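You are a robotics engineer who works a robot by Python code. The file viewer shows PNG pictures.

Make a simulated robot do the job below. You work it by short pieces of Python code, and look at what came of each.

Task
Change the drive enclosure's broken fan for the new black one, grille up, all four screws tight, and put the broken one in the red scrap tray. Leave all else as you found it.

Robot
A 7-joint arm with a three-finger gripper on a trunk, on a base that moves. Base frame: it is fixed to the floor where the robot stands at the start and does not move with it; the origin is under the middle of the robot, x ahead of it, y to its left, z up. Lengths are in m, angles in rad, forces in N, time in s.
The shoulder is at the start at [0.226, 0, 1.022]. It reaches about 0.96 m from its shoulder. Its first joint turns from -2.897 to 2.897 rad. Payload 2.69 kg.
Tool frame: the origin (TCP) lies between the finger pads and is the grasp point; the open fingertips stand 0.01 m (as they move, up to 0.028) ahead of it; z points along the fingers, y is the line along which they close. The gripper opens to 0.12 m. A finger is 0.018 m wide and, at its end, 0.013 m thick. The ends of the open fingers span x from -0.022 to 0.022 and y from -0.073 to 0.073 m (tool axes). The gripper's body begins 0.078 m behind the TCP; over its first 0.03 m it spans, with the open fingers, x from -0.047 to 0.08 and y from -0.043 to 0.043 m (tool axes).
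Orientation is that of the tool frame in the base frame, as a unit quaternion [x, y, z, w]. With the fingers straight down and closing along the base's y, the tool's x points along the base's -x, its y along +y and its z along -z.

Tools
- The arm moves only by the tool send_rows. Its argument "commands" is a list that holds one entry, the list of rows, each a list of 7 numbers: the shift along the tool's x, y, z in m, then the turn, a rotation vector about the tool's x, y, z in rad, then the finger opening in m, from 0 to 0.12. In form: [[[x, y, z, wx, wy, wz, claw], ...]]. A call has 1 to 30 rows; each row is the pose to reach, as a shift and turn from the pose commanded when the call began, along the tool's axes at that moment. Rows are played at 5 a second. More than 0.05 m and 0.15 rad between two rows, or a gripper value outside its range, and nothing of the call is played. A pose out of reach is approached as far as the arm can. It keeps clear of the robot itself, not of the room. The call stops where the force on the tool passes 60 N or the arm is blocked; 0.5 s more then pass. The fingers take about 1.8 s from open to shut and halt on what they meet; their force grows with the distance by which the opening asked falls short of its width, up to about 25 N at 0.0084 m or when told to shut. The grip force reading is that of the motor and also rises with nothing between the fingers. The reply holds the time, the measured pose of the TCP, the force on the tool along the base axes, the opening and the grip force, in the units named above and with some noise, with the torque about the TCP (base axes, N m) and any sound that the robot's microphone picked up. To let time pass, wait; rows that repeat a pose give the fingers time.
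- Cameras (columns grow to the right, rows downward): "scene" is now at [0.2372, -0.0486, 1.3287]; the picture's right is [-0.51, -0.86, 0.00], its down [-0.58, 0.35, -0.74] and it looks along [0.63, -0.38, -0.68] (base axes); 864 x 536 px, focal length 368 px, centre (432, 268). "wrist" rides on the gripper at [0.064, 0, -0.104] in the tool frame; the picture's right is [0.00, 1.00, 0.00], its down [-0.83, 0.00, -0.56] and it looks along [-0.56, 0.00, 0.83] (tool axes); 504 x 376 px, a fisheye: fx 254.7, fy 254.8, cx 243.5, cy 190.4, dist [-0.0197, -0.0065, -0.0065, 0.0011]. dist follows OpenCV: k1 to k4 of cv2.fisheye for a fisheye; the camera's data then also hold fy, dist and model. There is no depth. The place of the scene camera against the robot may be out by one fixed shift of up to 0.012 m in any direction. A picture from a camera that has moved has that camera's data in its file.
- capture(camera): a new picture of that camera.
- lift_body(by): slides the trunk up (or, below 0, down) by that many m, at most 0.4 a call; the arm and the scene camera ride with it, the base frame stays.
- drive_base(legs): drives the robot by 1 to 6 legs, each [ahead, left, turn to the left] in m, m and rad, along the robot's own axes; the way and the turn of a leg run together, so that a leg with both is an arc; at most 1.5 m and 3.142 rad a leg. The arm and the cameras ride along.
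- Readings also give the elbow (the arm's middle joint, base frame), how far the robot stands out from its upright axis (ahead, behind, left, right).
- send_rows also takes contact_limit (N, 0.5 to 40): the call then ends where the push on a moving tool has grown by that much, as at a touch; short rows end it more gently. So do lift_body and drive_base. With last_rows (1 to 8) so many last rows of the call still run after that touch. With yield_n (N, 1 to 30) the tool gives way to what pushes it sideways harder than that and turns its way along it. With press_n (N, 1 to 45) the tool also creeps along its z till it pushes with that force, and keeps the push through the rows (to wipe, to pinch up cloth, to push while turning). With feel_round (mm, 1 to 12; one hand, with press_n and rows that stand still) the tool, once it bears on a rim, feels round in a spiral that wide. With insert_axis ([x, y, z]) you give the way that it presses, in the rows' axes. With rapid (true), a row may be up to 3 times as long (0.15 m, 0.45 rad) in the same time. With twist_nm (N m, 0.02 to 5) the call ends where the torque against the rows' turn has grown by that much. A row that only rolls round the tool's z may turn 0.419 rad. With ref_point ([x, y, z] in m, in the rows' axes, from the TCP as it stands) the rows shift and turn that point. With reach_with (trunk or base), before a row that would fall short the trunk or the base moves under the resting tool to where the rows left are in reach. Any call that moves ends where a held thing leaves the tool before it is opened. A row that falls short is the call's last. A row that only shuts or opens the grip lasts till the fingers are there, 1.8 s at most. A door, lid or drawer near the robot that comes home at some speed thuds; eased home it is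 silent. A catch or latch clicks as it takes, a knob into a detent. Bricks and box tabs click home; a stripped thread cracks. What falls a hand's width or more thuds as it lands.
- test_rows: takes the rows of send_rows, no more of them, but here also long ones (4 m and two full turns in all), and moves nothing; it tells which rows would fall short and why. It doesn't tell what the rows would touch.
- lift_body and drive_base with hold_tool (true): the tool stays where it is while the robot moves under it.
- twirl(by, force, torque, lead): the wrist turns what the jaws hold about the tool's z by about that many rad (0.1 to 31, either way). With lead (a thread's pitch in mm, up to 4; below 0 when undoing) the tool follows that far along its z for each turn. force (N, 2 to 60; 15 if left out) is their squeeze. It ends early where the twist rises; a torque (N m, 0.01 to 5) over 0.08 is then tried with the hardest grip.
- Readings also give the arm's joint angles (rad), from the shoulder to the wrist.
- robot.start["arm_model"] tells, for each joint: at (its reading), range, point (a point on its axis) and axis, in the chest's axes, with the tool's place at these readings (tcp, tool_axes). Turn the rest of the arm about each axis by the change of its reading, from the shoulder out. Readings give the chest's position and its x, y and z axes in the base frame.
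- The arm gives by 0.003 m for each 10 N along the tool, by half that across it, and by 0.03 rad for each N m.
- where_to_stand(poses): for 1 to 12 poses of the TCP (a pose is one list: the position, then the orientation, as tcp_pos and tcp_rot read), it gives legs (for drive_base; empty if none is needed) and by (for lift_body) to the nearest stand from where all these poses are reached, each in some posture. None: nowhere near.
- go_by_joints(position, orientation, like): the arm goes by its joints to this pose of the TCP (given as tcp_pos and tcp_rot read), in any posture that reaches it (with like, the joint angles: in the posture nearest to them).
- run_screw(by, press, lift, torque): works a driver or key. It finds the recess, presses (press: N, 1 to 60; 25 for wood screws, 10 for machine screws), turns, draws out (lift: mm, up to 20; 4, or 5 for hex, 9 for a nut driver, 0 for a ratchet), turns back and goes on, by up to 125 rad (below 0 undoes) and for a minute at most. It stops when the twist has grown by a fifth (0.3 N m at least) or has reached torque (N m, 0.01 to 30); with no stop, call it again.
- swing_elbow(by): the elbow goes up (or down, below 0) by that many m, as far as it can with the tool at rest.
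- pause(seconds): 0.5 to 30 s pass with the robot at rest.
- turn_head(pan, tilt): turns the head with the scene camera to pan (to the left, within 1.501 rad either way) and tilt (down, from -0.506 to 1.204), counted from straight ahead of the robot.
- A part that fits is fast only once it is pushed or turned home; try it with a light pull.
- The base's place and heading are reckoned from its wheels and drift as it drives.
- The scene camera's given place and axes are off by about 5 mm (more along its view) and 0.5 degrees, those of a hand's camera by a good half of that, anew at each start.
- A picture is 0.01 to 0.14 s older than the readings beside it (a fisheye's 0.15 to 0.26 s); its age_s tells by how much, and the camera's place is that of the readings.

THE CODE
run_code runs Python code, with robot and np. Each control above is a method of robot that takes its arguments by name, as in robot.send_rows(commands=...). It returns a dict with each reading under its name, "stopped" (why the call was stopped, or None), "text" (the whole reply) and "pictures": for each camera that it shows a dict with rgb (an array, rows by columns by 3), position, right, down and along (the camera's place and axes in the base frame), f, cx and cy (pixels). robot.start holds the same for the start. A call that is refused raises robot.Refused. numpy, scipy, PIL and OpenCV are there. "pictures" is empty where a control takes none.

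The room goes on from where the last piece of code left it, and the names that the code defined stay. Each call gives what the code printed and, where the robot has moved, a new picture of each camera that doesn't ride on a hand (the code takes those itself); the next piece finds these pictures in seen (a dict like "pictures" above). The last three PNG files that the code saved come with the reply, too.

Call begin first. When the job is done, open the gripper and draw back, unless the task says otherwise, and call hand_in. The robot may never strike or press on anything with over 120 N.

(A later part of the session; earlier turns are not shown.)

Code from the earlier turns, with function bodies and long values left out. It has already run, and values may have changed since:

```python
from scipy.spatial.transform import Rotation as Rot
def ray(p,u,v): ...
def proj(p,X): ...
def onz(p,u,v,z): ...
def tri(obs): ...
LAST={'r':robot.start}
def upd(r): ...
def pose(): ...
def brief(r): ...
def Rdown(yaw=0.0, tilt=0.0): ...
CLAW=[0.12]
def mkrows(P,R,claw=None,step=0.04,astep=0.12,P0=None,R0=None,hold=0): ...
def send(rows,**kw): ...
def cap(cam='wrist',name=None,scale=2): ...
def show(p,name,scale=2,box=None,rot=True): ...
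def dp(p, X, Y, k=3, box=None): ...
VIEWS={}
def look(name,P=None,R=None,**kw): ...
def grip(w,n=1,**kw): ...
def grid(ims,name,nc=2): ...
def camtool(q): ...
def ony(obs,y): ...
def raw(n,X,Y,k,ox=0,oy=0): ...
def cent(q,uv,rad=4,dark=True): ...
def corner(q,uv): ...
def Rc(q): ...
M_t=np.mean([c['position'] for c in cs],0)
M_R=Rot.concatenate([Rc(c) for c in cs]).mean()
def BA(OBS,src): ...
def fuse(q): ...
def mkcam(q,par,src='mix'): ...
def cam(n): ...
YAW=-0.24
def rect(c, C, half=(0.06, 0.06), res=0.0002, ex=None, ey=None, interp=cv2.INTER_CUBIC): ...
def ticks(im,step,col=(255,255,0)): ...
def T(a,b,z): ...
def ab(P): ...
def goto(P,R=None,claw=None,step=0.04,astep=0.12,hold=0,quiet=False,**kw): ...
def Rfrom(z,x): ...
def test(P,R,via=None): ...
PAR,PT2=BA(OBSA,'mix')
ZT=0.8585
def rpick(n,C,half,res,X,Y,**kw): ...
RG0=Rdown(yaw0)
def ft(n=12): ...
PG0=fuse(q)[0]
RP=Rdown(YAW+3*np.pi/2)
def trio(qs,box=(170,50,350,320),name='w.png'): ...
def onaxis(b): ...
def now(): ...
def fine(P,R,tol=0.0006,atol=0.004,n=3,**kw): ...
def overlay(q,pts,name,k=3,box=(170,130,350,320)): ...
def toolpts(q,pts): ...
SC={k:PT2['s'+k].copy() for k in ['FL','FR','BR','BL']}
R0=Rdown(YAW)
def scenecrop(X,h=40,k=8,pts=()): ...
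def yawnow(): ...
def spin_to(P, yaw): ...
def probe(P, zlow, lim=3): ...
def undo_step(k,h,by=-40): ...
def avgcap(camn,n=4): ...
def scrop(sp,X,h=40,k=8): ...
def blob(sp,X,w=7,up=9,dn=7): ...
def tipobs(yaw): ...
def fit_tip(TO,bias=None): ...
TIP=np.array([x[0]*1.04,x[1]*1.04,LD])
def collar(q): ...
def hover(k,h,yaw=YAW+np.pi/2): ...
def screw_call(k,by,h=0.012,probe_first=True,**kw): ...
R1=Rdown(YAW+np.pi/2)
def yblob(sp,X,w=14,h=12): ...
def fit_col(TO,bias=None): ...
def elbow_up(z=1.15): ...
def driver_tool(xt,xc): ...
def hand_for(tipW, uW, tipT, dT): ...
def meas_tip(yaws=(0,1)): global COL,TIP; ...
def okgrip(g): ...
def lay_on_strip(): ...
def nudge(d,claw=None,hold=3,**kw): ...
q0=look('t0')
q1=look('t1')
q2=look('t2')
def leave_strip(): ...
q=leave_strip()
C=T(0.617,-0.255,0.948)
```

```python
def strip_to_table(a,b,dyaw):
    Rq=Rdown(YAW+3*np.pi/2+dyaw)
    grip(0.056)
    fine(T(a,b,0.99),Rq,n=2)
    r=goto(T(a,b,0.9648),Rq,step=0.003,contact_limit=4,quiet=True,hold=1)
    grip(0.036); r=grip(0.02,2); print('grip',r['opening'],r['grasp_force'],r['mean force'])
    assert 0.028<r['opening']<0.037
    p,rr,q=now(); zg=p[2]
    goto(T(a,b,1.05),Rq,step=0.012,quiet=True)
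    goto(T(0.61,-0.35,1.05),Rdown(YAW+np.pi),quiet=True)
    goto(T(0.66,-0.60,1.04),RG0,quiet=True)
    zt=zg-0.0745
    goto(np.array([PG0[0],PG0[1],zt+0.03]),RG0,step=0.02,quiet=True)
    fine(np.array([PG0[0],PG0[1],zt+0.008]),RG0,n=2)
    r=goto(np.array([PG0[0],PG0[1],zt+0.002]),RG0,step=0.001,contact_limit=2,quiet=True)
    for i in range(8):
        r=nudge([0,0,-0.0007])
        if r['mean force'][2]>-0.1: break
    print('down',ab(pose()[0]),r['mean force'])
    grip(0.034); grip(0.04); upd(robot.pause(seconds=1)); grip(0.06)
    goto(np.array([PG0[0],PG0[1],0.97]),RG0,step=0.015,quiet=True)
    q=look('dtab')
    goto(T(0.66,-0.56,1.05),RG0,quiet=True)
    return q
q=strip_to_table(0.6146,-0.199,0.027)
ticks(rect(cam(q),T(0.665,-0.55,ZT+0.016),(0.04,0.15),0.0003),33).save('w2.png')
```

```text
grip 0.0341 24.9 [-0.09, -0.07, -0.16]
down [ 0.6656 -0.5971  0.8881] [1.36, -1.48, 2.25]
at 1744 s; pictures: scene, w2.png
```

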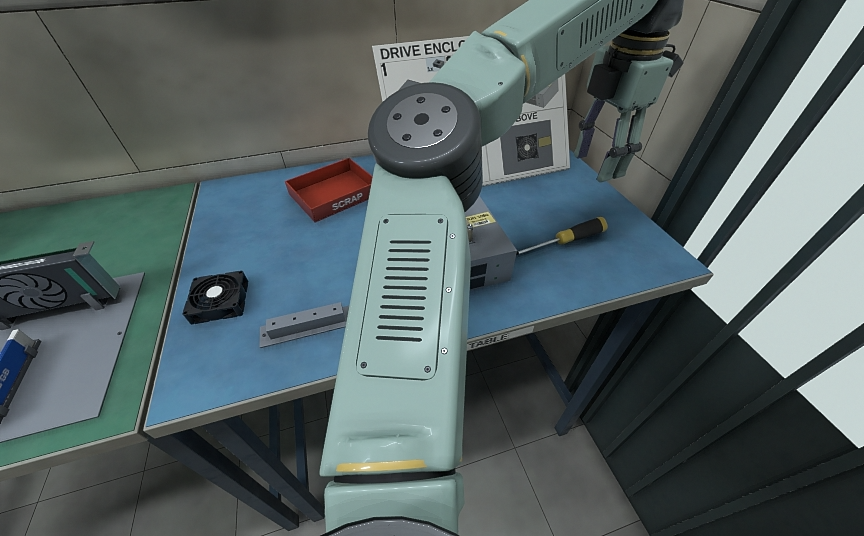

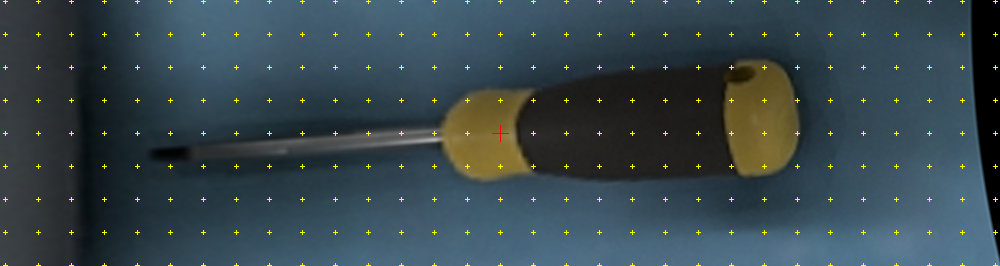

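```python
def toolcam(q):
    c=dict(q); R=M_R; P=M_t+R.apply(PAR[:3]); R=R*Rot.from_rotvec(PAR[3:6]); c['position']=P; c['right'],c['down'],c['along']=R.as_matrix().T; return c
c=toolcam(VIEWS['b']); print(c['position'])
for X,Y,y in [(425,622,.06),(405,714,.06),(458,500,.06),(437,582,.06),(283,450,.06),(1106,566,-.06),(1127,652,-.06),(1228,385,-.06)]:
    print(X,Y,ony(dp(c,X,Y),y)*1000)
goto(T(0.62,-0.33,1.05),R1,claw=0.016,quiet=True); grip(0.016); elbow_up(1.2)
goto(T(0.60,-0.25,1.02),R0,quiet=True)
q=look('x'); c=toolcam(q)
ims=[]
for y in (0.008,-0.008):
    pass
im=ticks(rect(c,np.array([0,0,0.027]),(0.035,0.035),0.0001,ex=np.array([-1.,0,0]),ey=np.array([0,1.,0])),50); im.save('w2.png')
```

```text
[ 0.0628  0.0004 -0.0989]
425 622 [ 5.9398 60.      7.6915]
405 714 [22.8328 60.      8.1182]
458 500 [-20.0222  60.       7.3836]
437 582 [-2.4712 60.      8.2797]
283 450 [  9.6538  60.     -41.1828]
1106 566 [ -8.2204 -60.       9.8154]
1127 652 [  9.4527 -60.       9.6476]
1228 385 [ -5.002  -60.     -39.5141]
elbow [ 0.5117 -0.0014  1.1933] [-0.513, 1.983, 1.255, 1.735, 1.105, 1.789, 0.227]
at 1751 s; pictures: scene, w2.png
```

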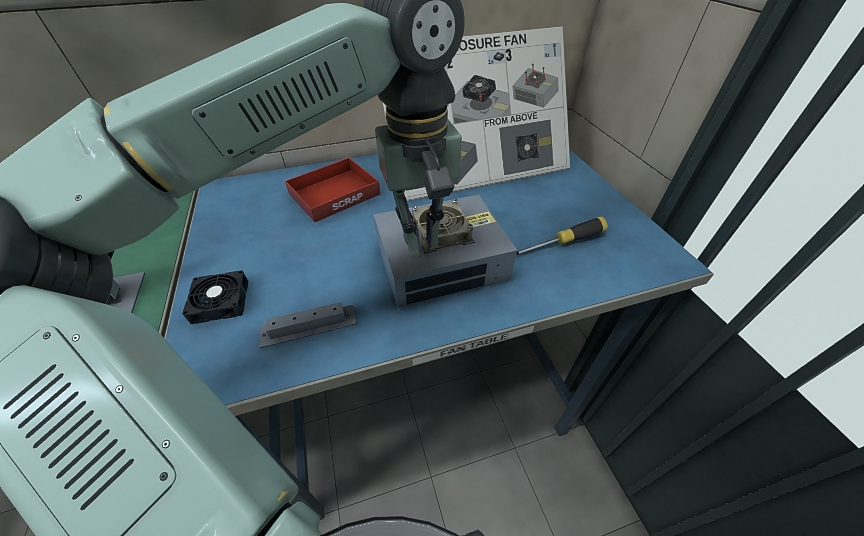

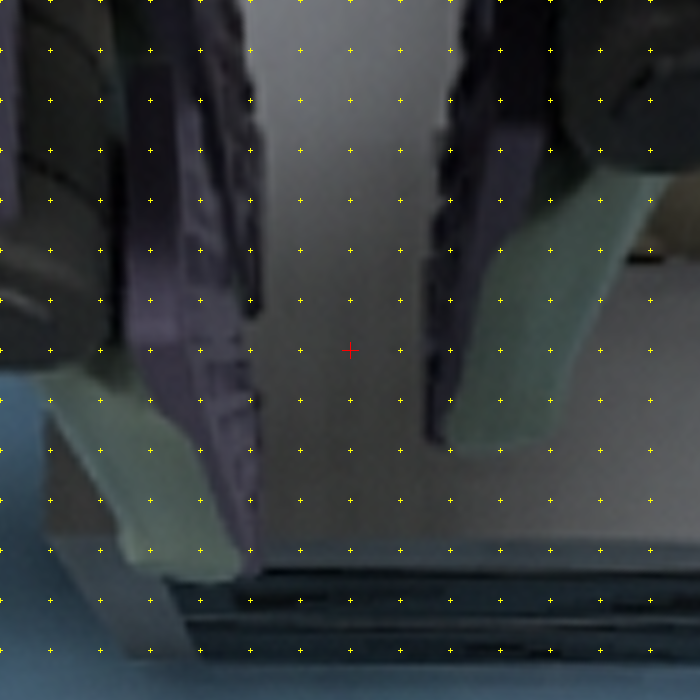

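```python
PIN=np.array([0.0066,0.0003,0.0])
def pinpose(X,z,R=None):
    R=R0 if R is None else R
    P=np.array(X)-R.apply(PIN); P[2]=z; return P
goto(pinpose(SC['FL'],1.005),R0,step=0.02,quiet=True)
q1=fine(pinpose(SC['FL'],0.997),R0)
r=goto(pinpose(SC['FL'],0.982),R0,step=0.0007,contact_limit=2.5,quiet=True)
p,rr,q2=now(); print(ab(p),ab(p+rr.apply(PIN)),ab(SC['FL']))
PB=(205,100,290,185)
grid([overlay(x,toolpts(x,[PIN+[0,0,0.027]])+[SC['FL']+[0,0,0.003]],None,8,PB) for x in (q1,q2)],'w.png')
```

```text
time:1760.1 | tcp_pos:[0.5689, -0.4211, 0.9878] | tcp_rot:[0.119, 0.993, -0.002, -0.001] | force:[-0.2, 0.0, -0.1] | moment:[-0.02, 0.0, 0.01] | opening:0.016 | grasp_force:0.1 | joint angles:[-0.63, 1.833, 1.292, 1.799, 1.241, 1.768, 1.892] | elbow:[0.5134, -0.0734, 1.1417] | stopped:stopped in row 19: the force on the tool changed by as much as was asked; the commanded pose now lies on the row's line, as far along as the tool got
   >> joints allow a turn about the tool's z of: [1.047, -5.061]
   miss 0.0058 0.005
[ 0.6537 -0.2741  0.9881] [ 0.6471 -0.2738  0.9881] [ 0.6467 -0.273   0.961 ]
at 1761 s; pictures: scene, w.png
```

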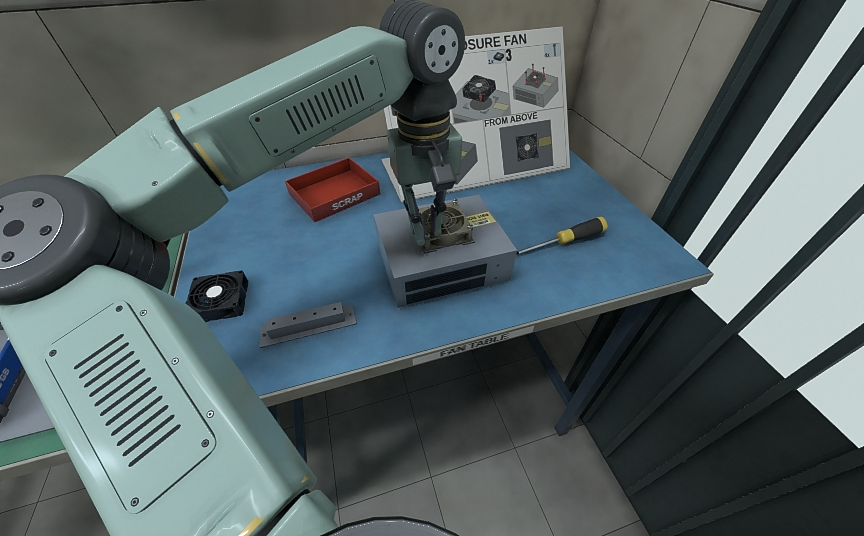

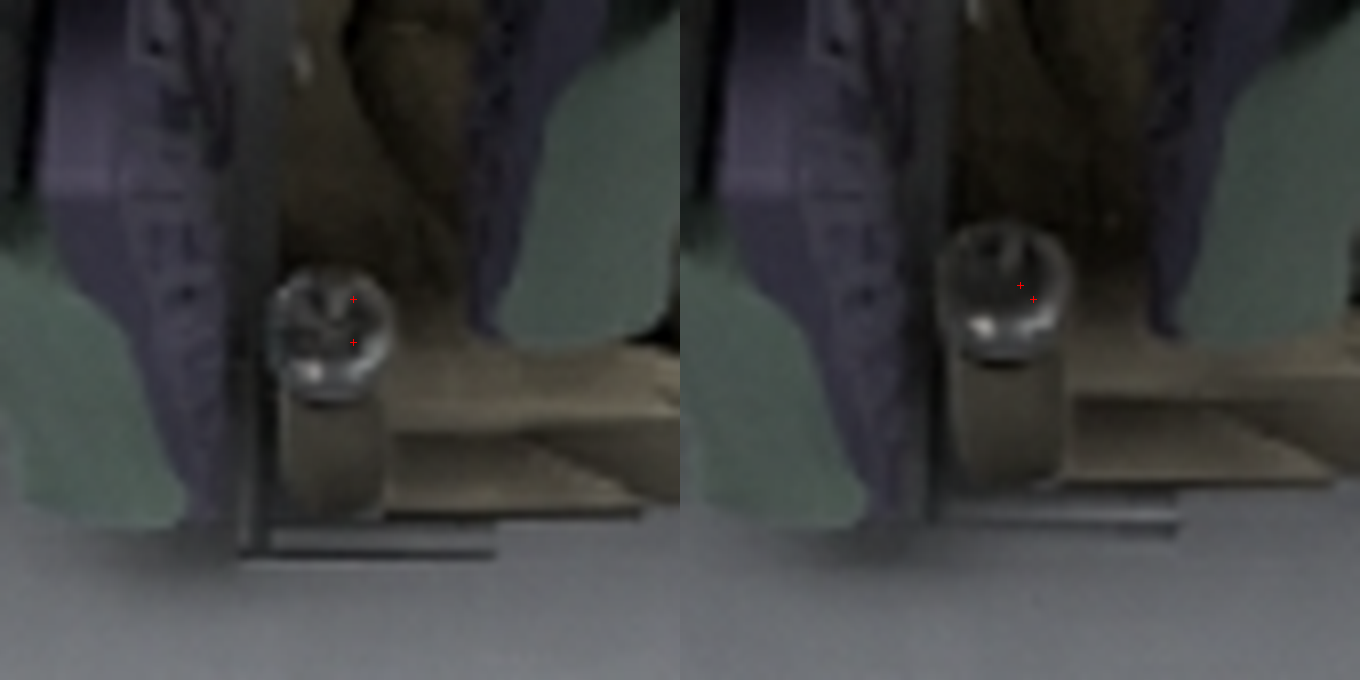

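```python
def tnudge(d,claw=None,hold=2,**kw):
    w=CLAW[0] if claw is None else claw
    return send([[*map(float,d),0,0,0,float(w)]]*(1+hold),**kw)
tnudge([-0.0003,0.0016,0])
for i in range(7):
    r=nudge([0,0,-0.0006]); print(ab(pose()[0]),r['mean force'])
    if r['mean force'][2]>0.9: break
nudge([0,0,0.001]); p,rr,q1=now(); print(ab(p))
grip(0.011); r=grip(0.003,3); print(r['opening'],r['grasp_force'],r['mean force']); q2=look('x2')
r=send(mkrows(pose()[0]+[0,0,0.008],pose()[1],step=0.0007,hold=3),contact_limit=5); brief(r); q3=look('x3')
grid([overlay(x,toolpts(x,[PIN+[0,0,0.027]]),None,6,PB) for x in (q1,q2,q3)],'w.png',3)
```

```text
[ 0.6537 -0.2732  0.9897] [-0.04, 0.12, -0.16]
[ 0.6542 -0.2735  0.9862] [-0.19, 0.0, 0.34]
[ 0.6542 -0.2735  0.9862] [0.06, 0.03, -0.04]
[ 0.654  -0.2728  0.9875] [-0.58, -0.95, 2.26]
[ 0.6543 -0.2729  0.9875]
0.0091 15.5 [-0.01, 0.05, -0.05]
time:1769.8 | tcp_pos:[0.5705, -0.4205, 0.9892] | tcp_rot:[0.118, 0.993, -0.002, -0.001] | force:[1.9, -2.0, 0.4] | moment:[-0.04, -0.04, 0.0] | opening:0.0091 | grasp_force:15.4 | joint angles:[-0.635, 1.833, 1.29, 1.803, 1.243, 1.768, 1.892] | elbow:[0.5065, -0.0724, 1.1395] | stopped:stopped in row 3: the force on the tool changed by as much as was asked; the commanded pose now lies on the row's line, as far along as the tool got
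   >> joints allow a turn about the tool's z of: [1.047, -5.061]
at 1770 s; pictures: scene, w.png
```

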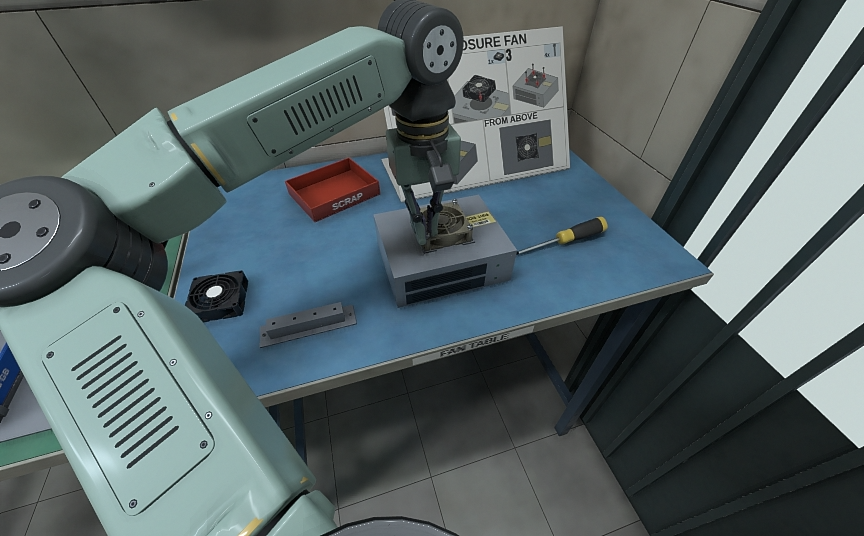

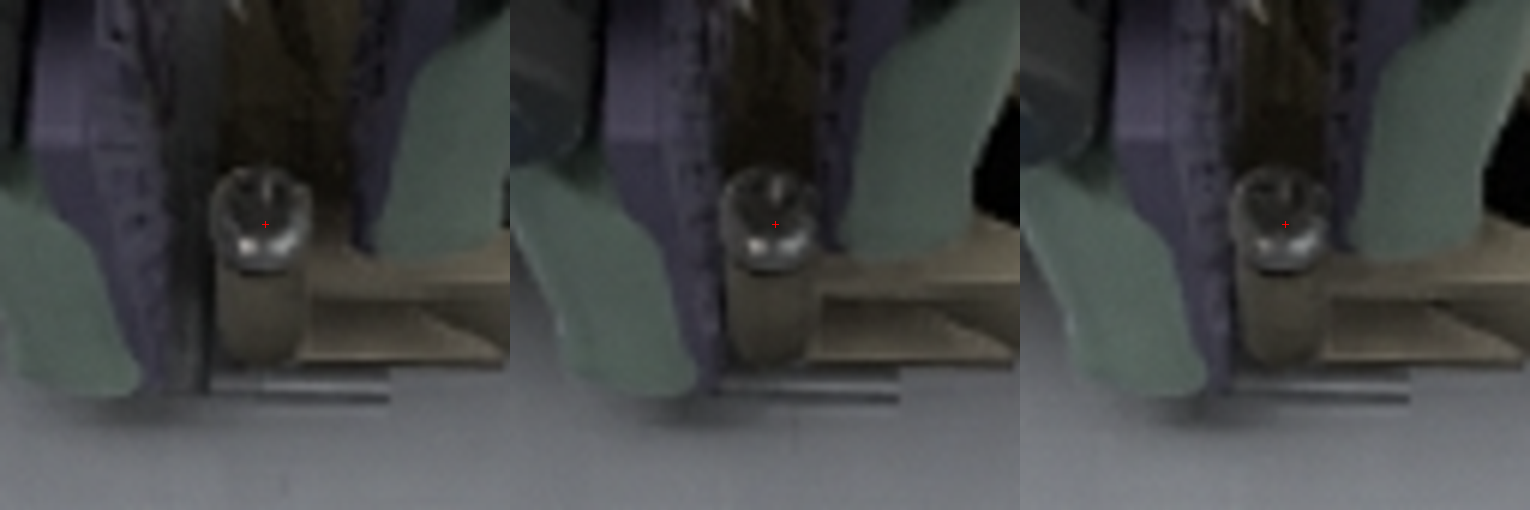

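```python
r=upd(robot.pause(seconds=1)); print(r['mean force'])
for i in range(6):
    r=nudge([0,0,0.0005]); print(ab(pose()[0]),r['mean force'],r['opening'])
    if r['mean force'][2]<-5: break
q3=look('x3')
grid([overlay(x,toolpts(x,[PIN+[0,0,0.027]]),None,6,PB) for x in (q2,q3)],'w.png',3)
```

```text
[0.22, -0.2, -0.08]
[ 0.6538 -0.2728  0.99  ] [-0.12, 0.1, 0.15] 0.0091
[ 0.6538 -0.2728  0.99  ] [0.16, -0.08, -0.01] 0.0091
[ 0.6535 -0.273   0.9906] [-0.03, 0.16, 0.04] 0.0091
[ 0.6549 -0.2726  0.9911] [0.05, -0.01, 0.09] 0.0091
[ 0.6549 -0.2726  0.9911] [0.35, 0.13, -0.08] 0.0091
[ 0.6549 -0.2726  0.9911] [-0.18, -0.02, -0.03] 0.0091
at 1777 s; pictures: scene, w.png
```

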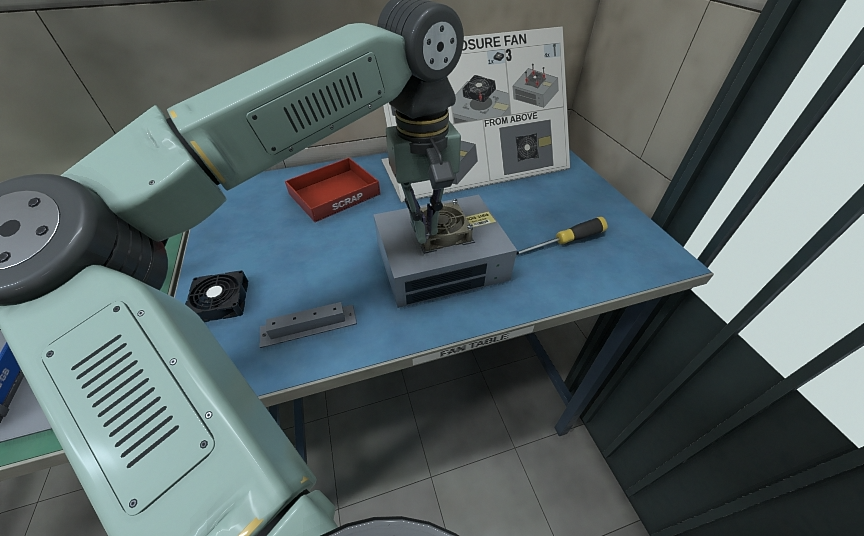

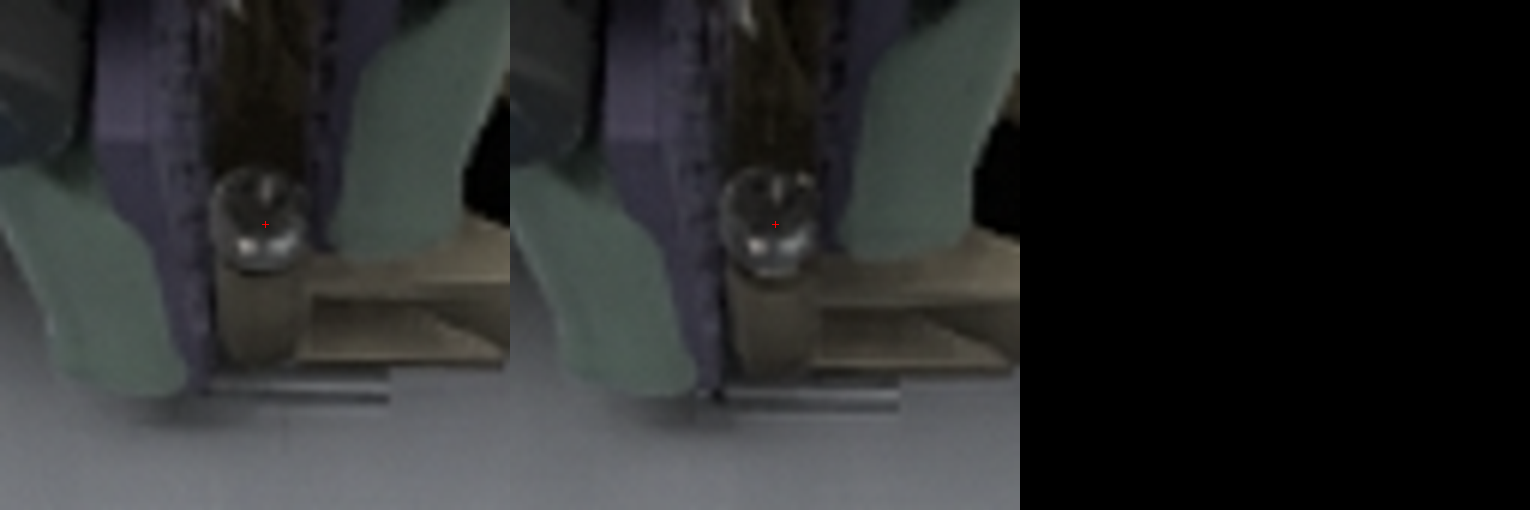

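```python
def zrows(dz,step,hold=1):
    d=pose()[1].inv().apply([0,0,dz]); n=max(1,int(np.ceil(abs(dz)/step)))
    rows=[[*map(float,d*i/n),0,0,0,float(CLAW[0])] for i in range(1,n+1)]
    return (rows+[rows[-1]]*hold)[:30]
r=send(zrows(0.036,0.0015),contact_limit=8); brief(r)
q=look('sc1'); q['rgb']=avgcap('wrist')['rgb']
p,rr=fuse(q)
grid([overlay(q,toolpts(q,[PIN+[0,0,z] for z in (0.027,0.037,0.047,0.057)]),None,7,(205,80,290,185)),scrop(avgcap('scene'),p-[0,0,0.045],30,12)],'w.png')
```

```text
time:1782.6 | tcp_pos:[0.57, -0.4203, 1.0286] | tcp_rot:[0.119, 0.993, -0.002, -0.002] | force:[-0.5, -0.2, -0.6] | moment:[-0.02, -0.03, 0.02] | opening:0.0091 | grasp_force:14.9 | joint angles:[-0.618, 1.883, 1.239, 1.737, 1.192, 1.824, 1.909] | elbow:[0.504, -0.0784, 1.1602] | stopped:None
   >> joints allow a turn about the tool's z of: [1.047, -5.061]
at 1783 s; pictures: scene, w.png
```

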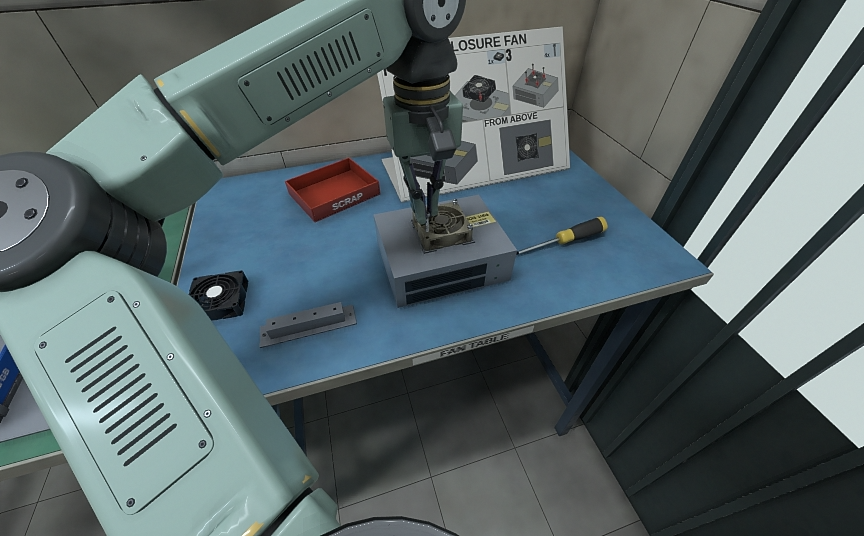

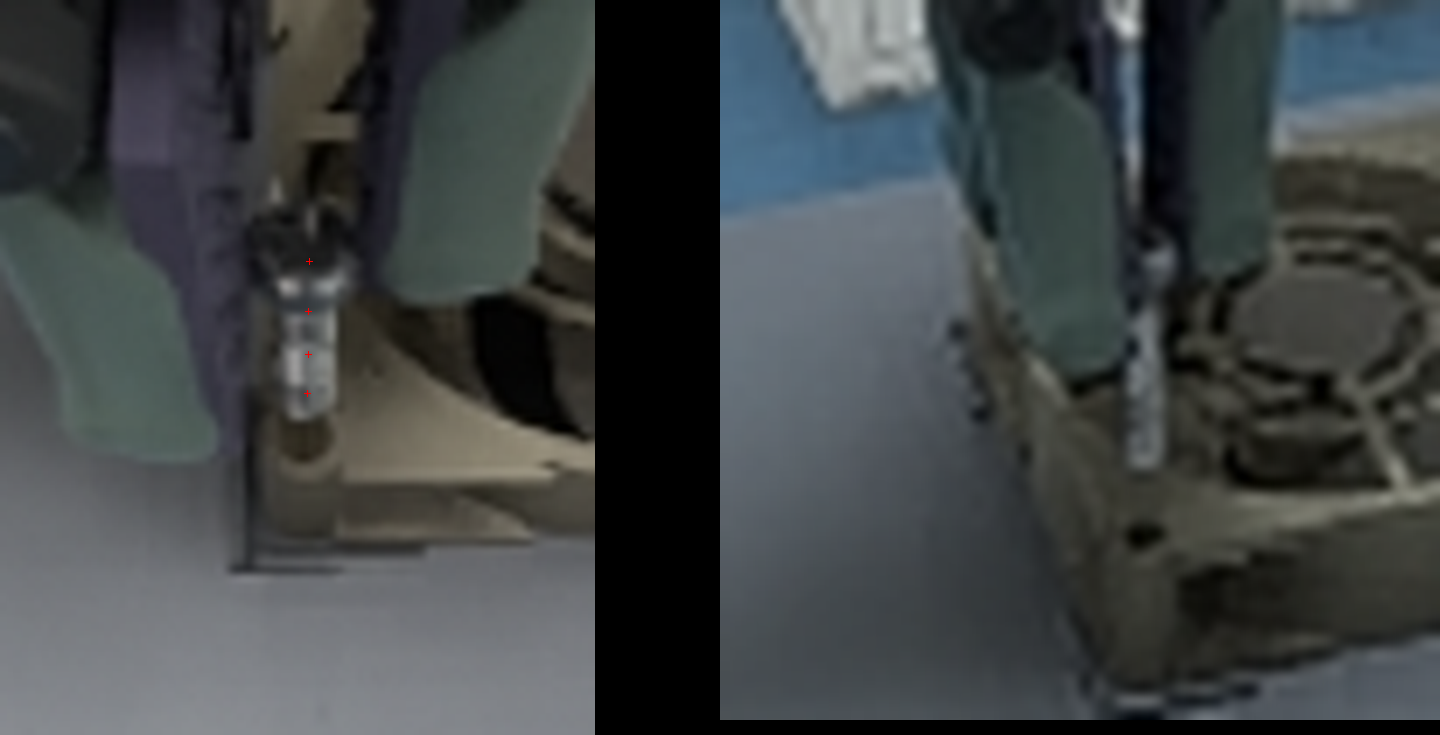

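```python
ZR=0.8837
RACK=[T(0.6143,-0.0226-0.0302*i,ZR) for i in range(4)]
TS=np.array([0.0069,0.0004,0.057])
def tippose(X,h,R=None,ts=None):
    R=R0 if R is None else R; ts=TS if ts is None else ts
    return np.array(X)+[0,0,h]-R.apply(ts)
def lookavg(n=3):
    q=look('x'); q['rgb']=avgcap('wrist',n)['rgb']; return q
goto(pose()[0]+[0,0,0.012],R0,quiet=True)
goto(tippose(RACK[0],0.09),R0,step=0.025,quiet=True)
goto(tippose(RACK[0],0.018),R0,step=0.015,quiet=True)
fine(tippose(RACK[0],0.014),R0)
q=lookavg(); c=cam(q); p,rr=fuse(q)
for i in range(2):
    uv=cent(c,proj(c,RACK[i]),5); print(ab(onz(c,*uv,ZR)))
overlay(q,toolpts(q,[TS])+RACK[:2],'w.png',8,(180,80,300,170));
```

```text
[ 0.6145 -0.0223  0.8837]
[ 0.6143 -0.0525  0.8837]
at 1793 s; pictures: scene, w.png
```

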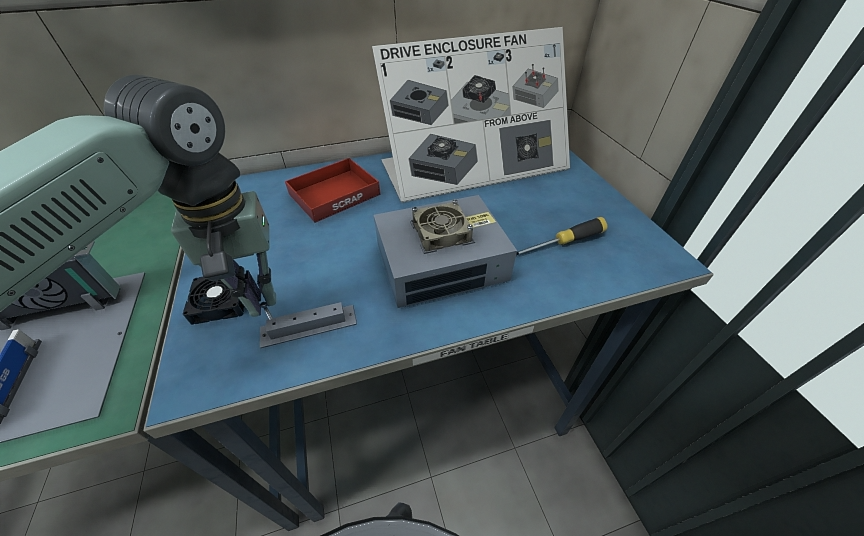

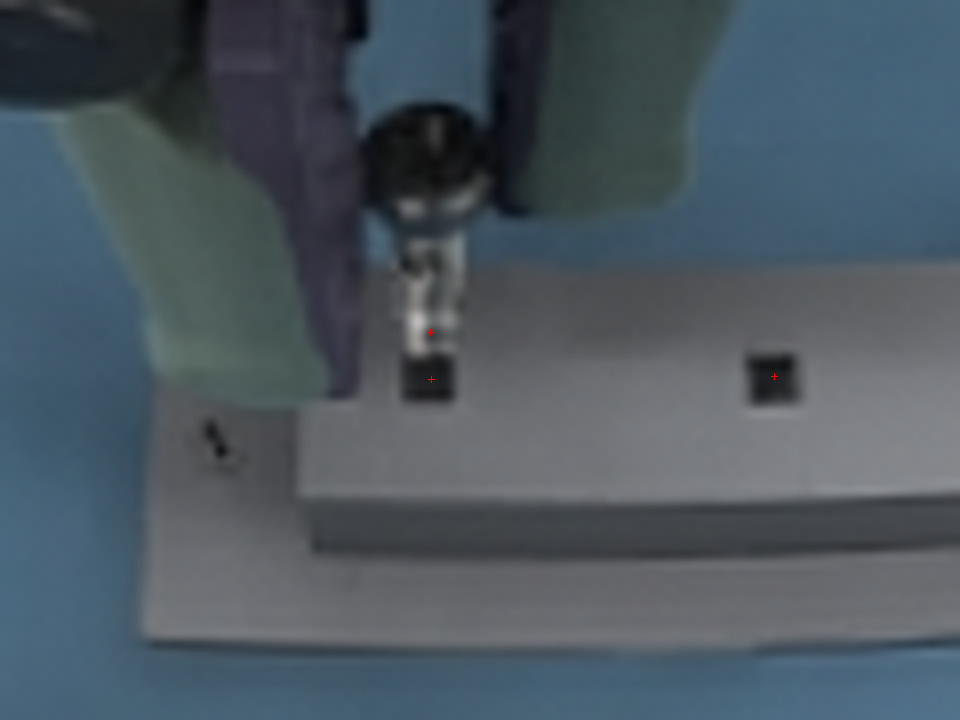

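```python
def hole_err(q,Xs,Xref,ts):
    # measured centre of reference hole Xref, moved to target Xs, minus the tip (horizontal)
    c=cam(q); p,rr=fuse(q); uv=cent(c,proj(c,Xref),5); X=onz(c,*uv,Xref[2])+(Xs-Xref)
    e=X-(p+rr.apply(ts)); h=-e[2]; e[2]=0; return e,h
send(zrows(-0.011,0.002))
for i in range(3):
    q=lookavg(); e,h=hole_err(q,RACK[0],RACK[1],TS); print(ab(e)*1000,h)
    if np.linalg.norm(e)<0.00025: break
    nudge(e)
r=send(zrows(-0.009,0.0006),contact_limit=2); brief(r)
q2=lookavg(); print(hole_err(q2,RACK[0],RACK[1],TS))
grid([overlay(x,toolpts(x,[TS]),None,6,(180,80,300,170)) for x in (q,q2)],'w.png')
```

```text
[-0.2894  0.4448  0.    ] 0.003744101449700721
[0.5583 0.3429 0.    ] 0.003346032134972643
[ 0.4321 -0.7606  0.    ] 0.0036450404494511313
time:1800.5 | tcp_pos:[0.5991, -0.1698, 0.9415] | tcp_rot:[0.121, 0.993, -0.001, -0.001] | force:[-0.1, 0.6, 0.0] | moment:[-0.02, 0.03, -0.01] | opening:0.0091 | grasp_force:14.7 | joint angles:[-1.292, 1.785, 1.328, 2.007, 1.269, 1.695, 2.374] | elbow:[0.3836, 0.1132, 1.1218] | stopped:stopped in row 6: the force on the tool changed by as much as was asked; the commanded pose now lies on the row's line, as far along as the tool got
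   >> joints allow a turn about the tool's z of: [0.698, -1.92]
(array([-0.0009,  0.0001,  0.    ]), np.float64(0.001910782311563275))
at 1801 s; pictures: scene, w.png
```

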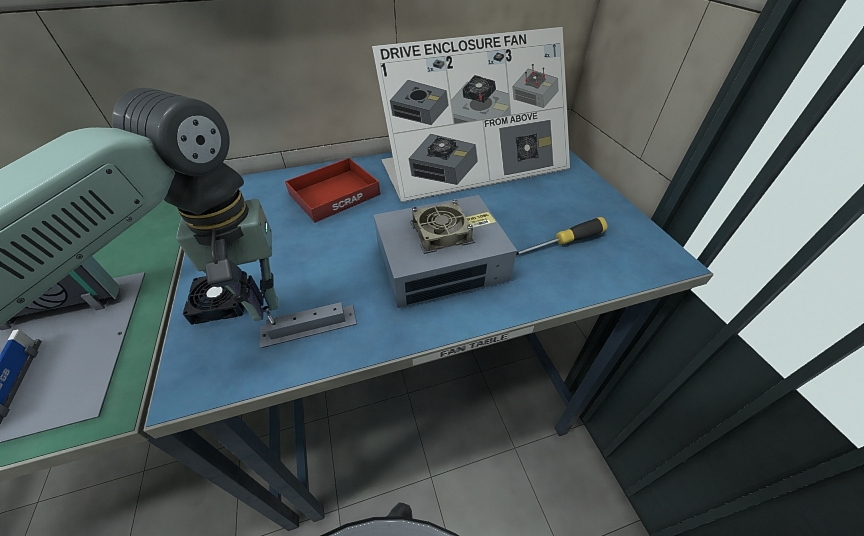

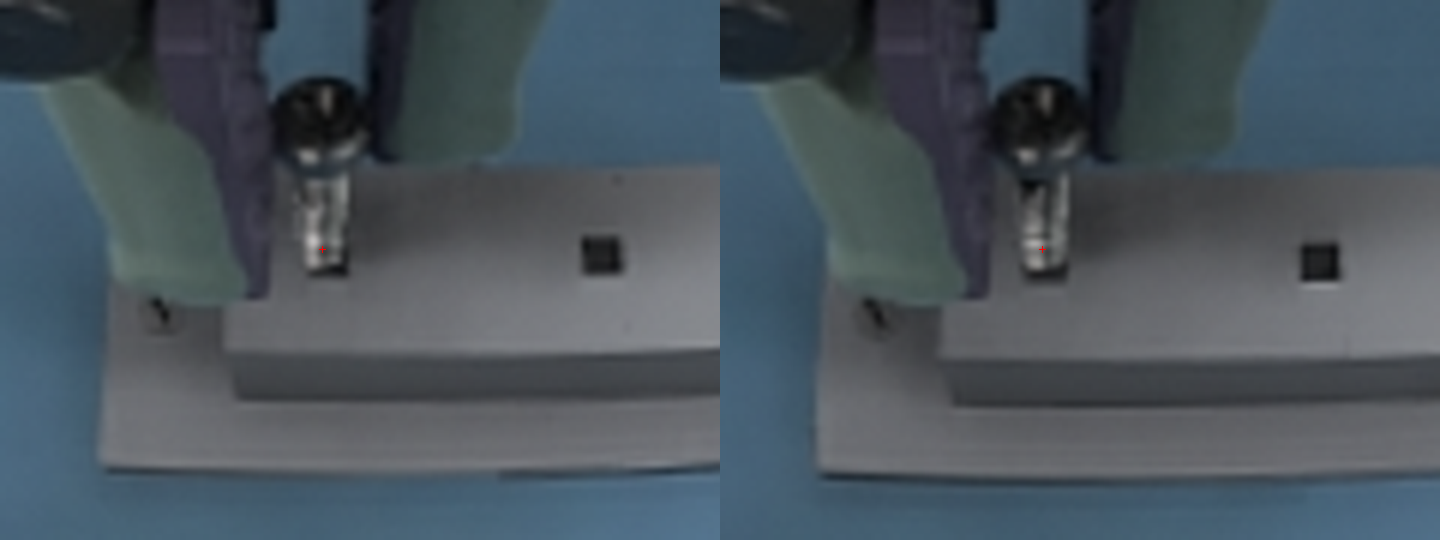

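```python
def enter(errf,tries=8,depth=0.006):
    for i in range(tries):
        q=lookavg(); e,h=errf(q); print('  err',ab(e)[:2]*1000,'h %.1f'%(h*1000))
        if h<-0.0025: return True,q
        if np.linalg.norm(e)>0.003: return False,q
        if np.linalg.norm(e)>0.00035 and i<tries-1:
            nudge(e*0.7+[0,0,max(0,0.0012-h)])
            q=lookavg(); e,h=errf(q); print('  ->  ',ab(e)[:2]*1000,'h %.1f'%(h*1000))
            if np.linalg.norm(e)>0.0005: continue
        r=send(zrows(-(h+depth),0.0006),contact_limit=2)
        if not r['stopped']: return True,lookavg()
    return False,q
ok,q=enter(lambda q:hole_err(q,RACK[0],RACK[1],TS)); print(ok,hole_err(q,RACK[0],RACK[1],TS),LAST['r']['mean force'])
overlay(q,toolpts(q,[TS]),'w.png',6,(180,80,300,170));
```

```text
err [-0.985 -0.057] h 1.9
  ->   [-0.3992  0.7948] h 1.4
  err [-0.4079  0.7615] h 1.5
  ->   [0.4522 0.5653] h 1.0
  err [0.4635 0.5685] h 1.0
  ->   [ 0.4396 -0.6037] h 2.1
  err [ 0.4461 -0.6338] h 2.1
  ->   [0.462 0.48 ] h 1.1
  err [0.4544 0.5045] h 1.1
  ->   [ 0.1818 -0.0582] h 2.5
True (array([-0.0006, -0.0003,  0.    ]), np.float64(-0.006421407014489455)) [0.2, -0.04, -0.22]
at 1815 s; pictures: scene, w.png
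```

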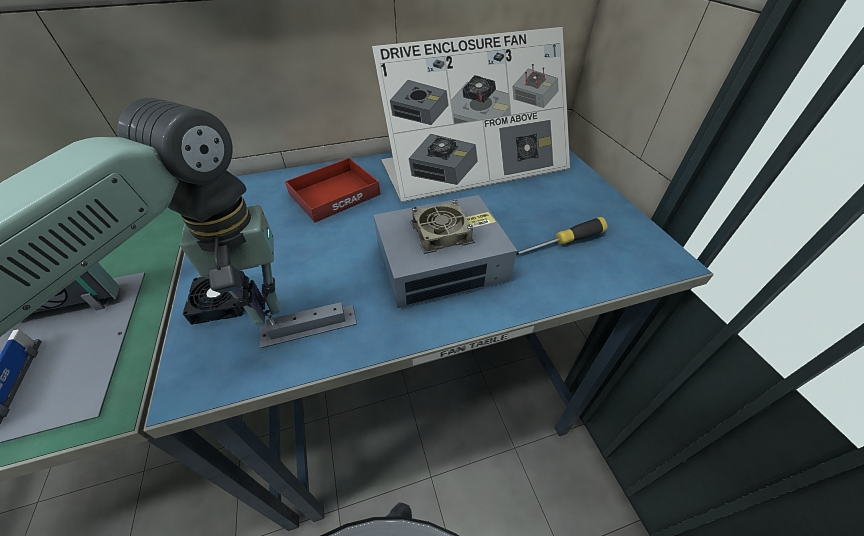

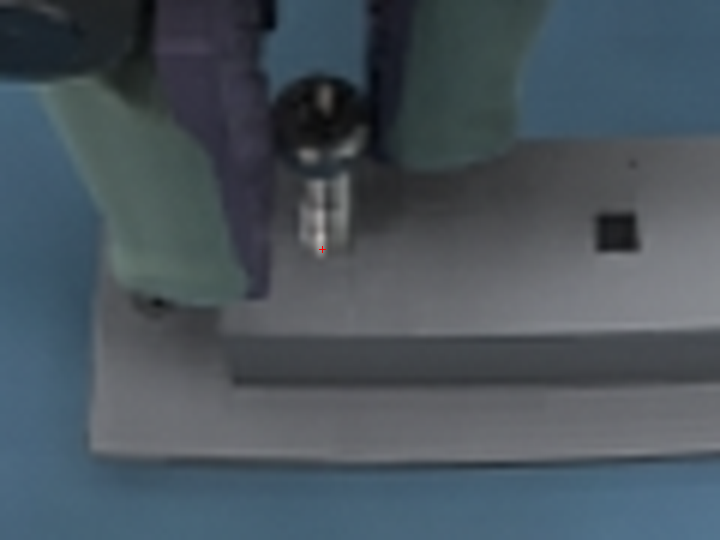

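```python
r=send(zrows(-0.024,0.001),contact_limit=3); brief(r)
q=lookavg(); print(hole_err(q,RACK[0],RACK[1],TS),LAST['r']['mean force'])
overlay(q,toolpts(q,[TS]),'w.png',6,(180,80,300,190));
```

```text
time:1818.5 | tcp_pos:[0.5981, -0.1702, 0.9233] | tcp_rot:[0.121, 0.993, -0.001, -0.001] | force:[0.3, 0.0, 0.2] | moment:[0.01, 0.0, 0.02] | opening:0.0091 | grasp_force:15.0 | joint angles:[-1.297, 1.761, 1.36, 2.028, 1.302, 1.672, 2.368] | elbow:[0.3806, 0.117, 1.116] | stopped:stopped in row 15: the force on the tool changed by as much as was asked; the commanded pose now lies on the row's line, as far along as the tool got
   >> joints allow a turn about the tool's z of: [0.698, -2.269]
(array([ 0.0001, -0.0006,  0.    ]), np.float64(-0.015156628384502602)) [-0.05, 0.04, 0.14]
at 1819 s; pictures: scene, w.png
```

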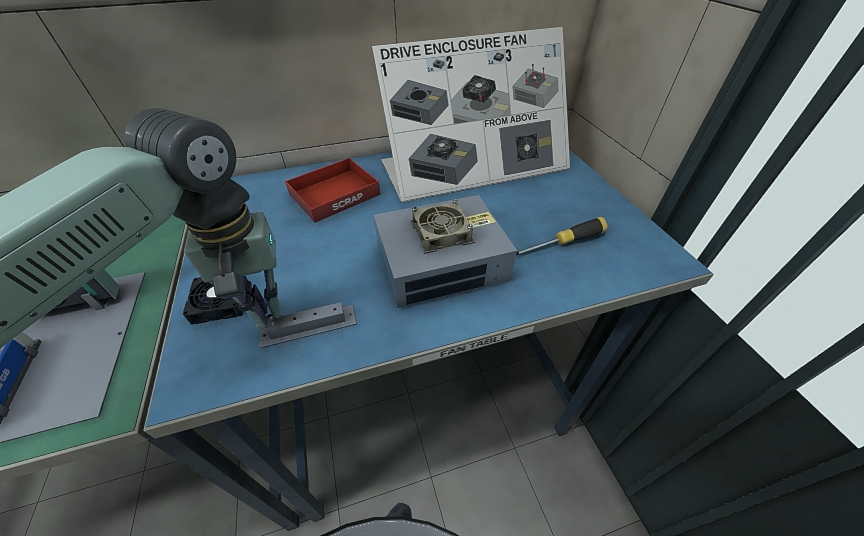

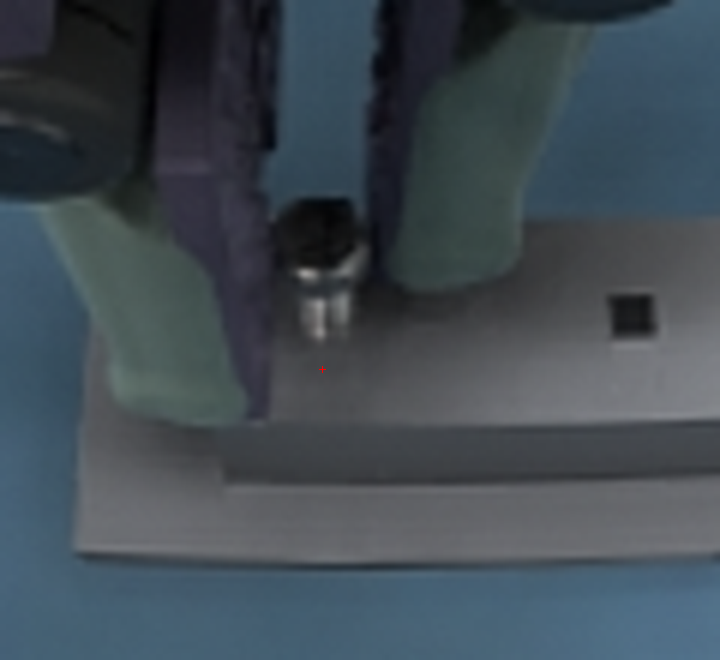

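```python
for i in range(8):
    r=nudge([0,0,-0.0007]); print(ab(pose()[0]),r['mean force'])
    if r['mean force'][2]>2: break
nudge([0,0,0.0007]); p,rr,q=now(); ZRK=p[2]; print(ab(p))
grip(0.016,2); q1=lookavg()
send(zrows(0.02,0.003)); q2=lookavg()
grid([overlay(x,[],None,6,(180,80,300,190)) for x in (q1,q2)],'w.png')
```

```text
[ 0.6216 -0.0209  0.9244] [-0.34, -0.11, 0.07]
[ 0.6215 -0.0221  0.9241] [0.29, -0.3, -0.23]
[ 0.6214 -0.0221  0.924 ] [-0.12, 0.0, 1.91]
[ 0.6214 -0.0221  0.924 ] [0.04, -0.63, 2.85]
[ 0.6211 -0.0225  0.9235]
at 1828 s; pictures: scene, w.png
```

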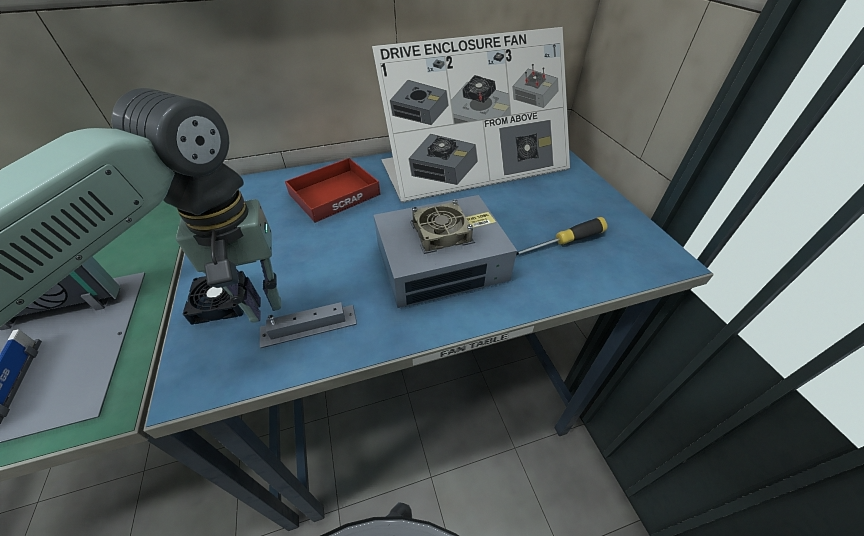

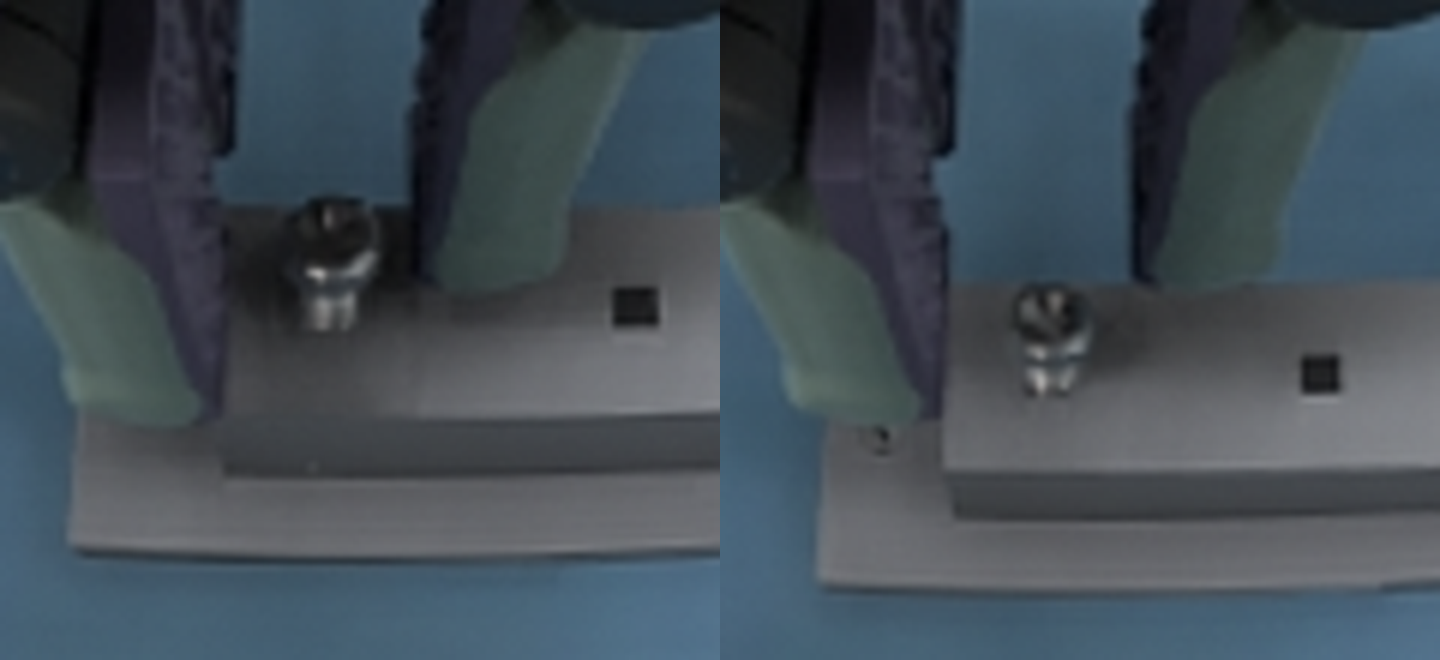

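```python
HB=(215,115,280,180)
def approach_head(X,zpin=0.9875):
    p=pose()[0]
    if p[2]<1.02: goto([p[0],p[1],1.025],R0,step=0.02,quiet=True)
    goto(pinpose(X,1.025),R0,claw=0.016,quiet=True)
    goto(pinpose(X,zpin+0.012),R0,step=0.01,quiet=True)
    fine(pinpose(X,zpin+0.009),R0,n=2)
    r=send(zrows(-0.0085,0.001),contact_limit=2.5)
    q=lookavg(); p,rr=fuse(q); print('at',ab(p+rr.apply(PIN)),r['stopped'])
    return q
def headview(q):
    # plane of the head's top, tool frame, 0.1 mm/px; red cross = pinch point
    c=toolcam(q); return ticks(rect(c,PIN+[0,0,0.0235],(0.012,0.014),0.00005,ex=np.array([-1.,0,0]),ey=np.array([0,1.,0])),40)
CORR=T(0.0006,0.0009,0)
q=approach_head(SC['FR']+CORR)
grid([headview(VIEWS['x2']),headview(q)],'w.png')
```

```text
time:1831.5 | tcp_pos:[0.5538, -0.4948, 1.0262] | tcp_rot:[0.119, 0.993, 0.001, 0.0] | force:[-1.0, 0.5, 0.4] | moment:[0.0, 0.01, -0.02] | opening:0.0163 | grasp_force:0.2 | joint angles:[-0.443, 2.002, 1.384, 1.632, 1.126, 1.716, 1.869] | elbow:[0.5002, -0.1401, 1.1959] | stopped:None
   >> joints allow a turn about the tool's z of: [1.222, -4.887]
   miss 0.0058 0.002
time:1832.4 | tcp_pos:[0.5538, -0.4845, 0.9968] | tcp_rot:[0.121, 0.993, 0.001, 0.001] | force:[-0.2, 0.6, 0.0] | moment:[0.0, 0.02, 0.02] | opening:0.0163 | grasp_force:0.0 | joint angles:[-0.478, 1.967, 1.403, 1.7, 1.155, 1.674, 1.855] | elbow:[0.506, -0.1302, 1.1854] | stopped:None
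   >> joints allow a turn about the tool's z of: [1.222, -4.887]
   miss 0.0054 0.004
at [ 0.6463 -0.3431  0.9877] None
at 1838 s; pictures: scene, w.png
```

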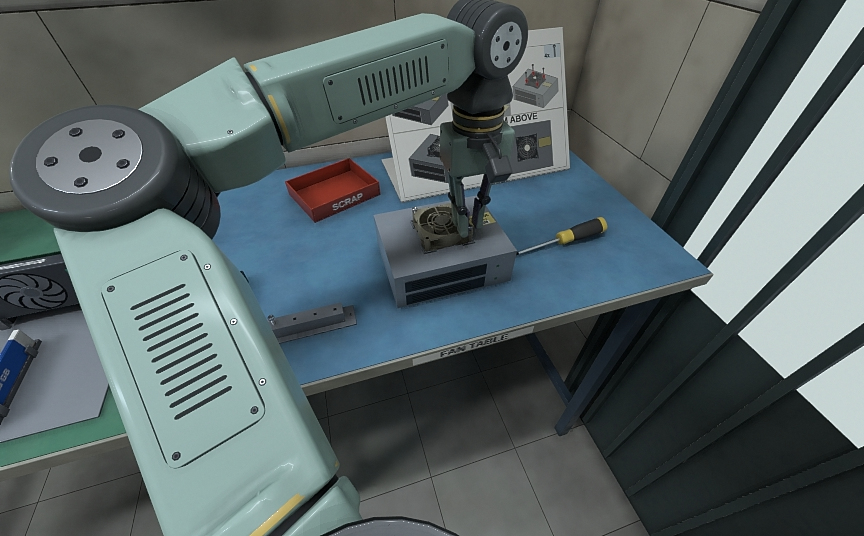

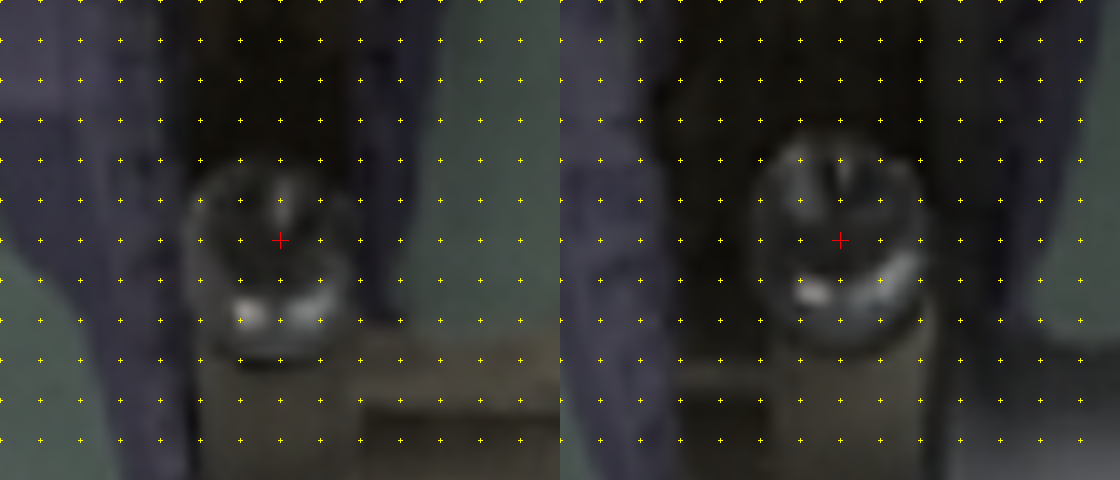

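```python
_goto=goto
def goto(P,R=None,hold=2,**kw): return _goto(P,R,hold=hold,**kw)
def pinch_pull(dx,dy,lift=0.04):
    if abs(dx)+abs(dy)>0: tnudge([dx,dy,0])
    grip(0.011); r=grip(0.003,3); print('pinch',r['opening'],r['grasp_force'],r['mean force'])
    qa=lookavg()
    assert 0.007<r['opening']<0.0105
    z0=pose()[0][2]
    for i in range(6):
        r=send(zrows(lift-(pose()[0][2]-z0),0.0015),contact_limit=6)
        if not r['stopped']: break
        print('  stop at',pose()[0][2]-z0,r['force'])
    q=lookavg(); print('lifted',pose()[0][2]-z0,LAST['r']['opening'])
    return qa,q
def tipview(q,ts=None):
    ts=TS if ts is None else ts
    c=toolcam(q); return ticks(rect(c,ts,(0.016,0.012),0.00005,ex=np.array([-1.,0,0]),ey=np.array([0,1.,0])),40)
qa,q=pinch_pull(-0.001,-0.0004)
grid([headview(qa),tipview(VIEWS['sc1']),tipview(q)],'w.png',3)
```

```text
pinch 0.0089 14.2 [0.02, 0.06, 0.13]
lifted 0.040899999999999936 0.0089
at 1848 s; pictures: scene, w.png
```

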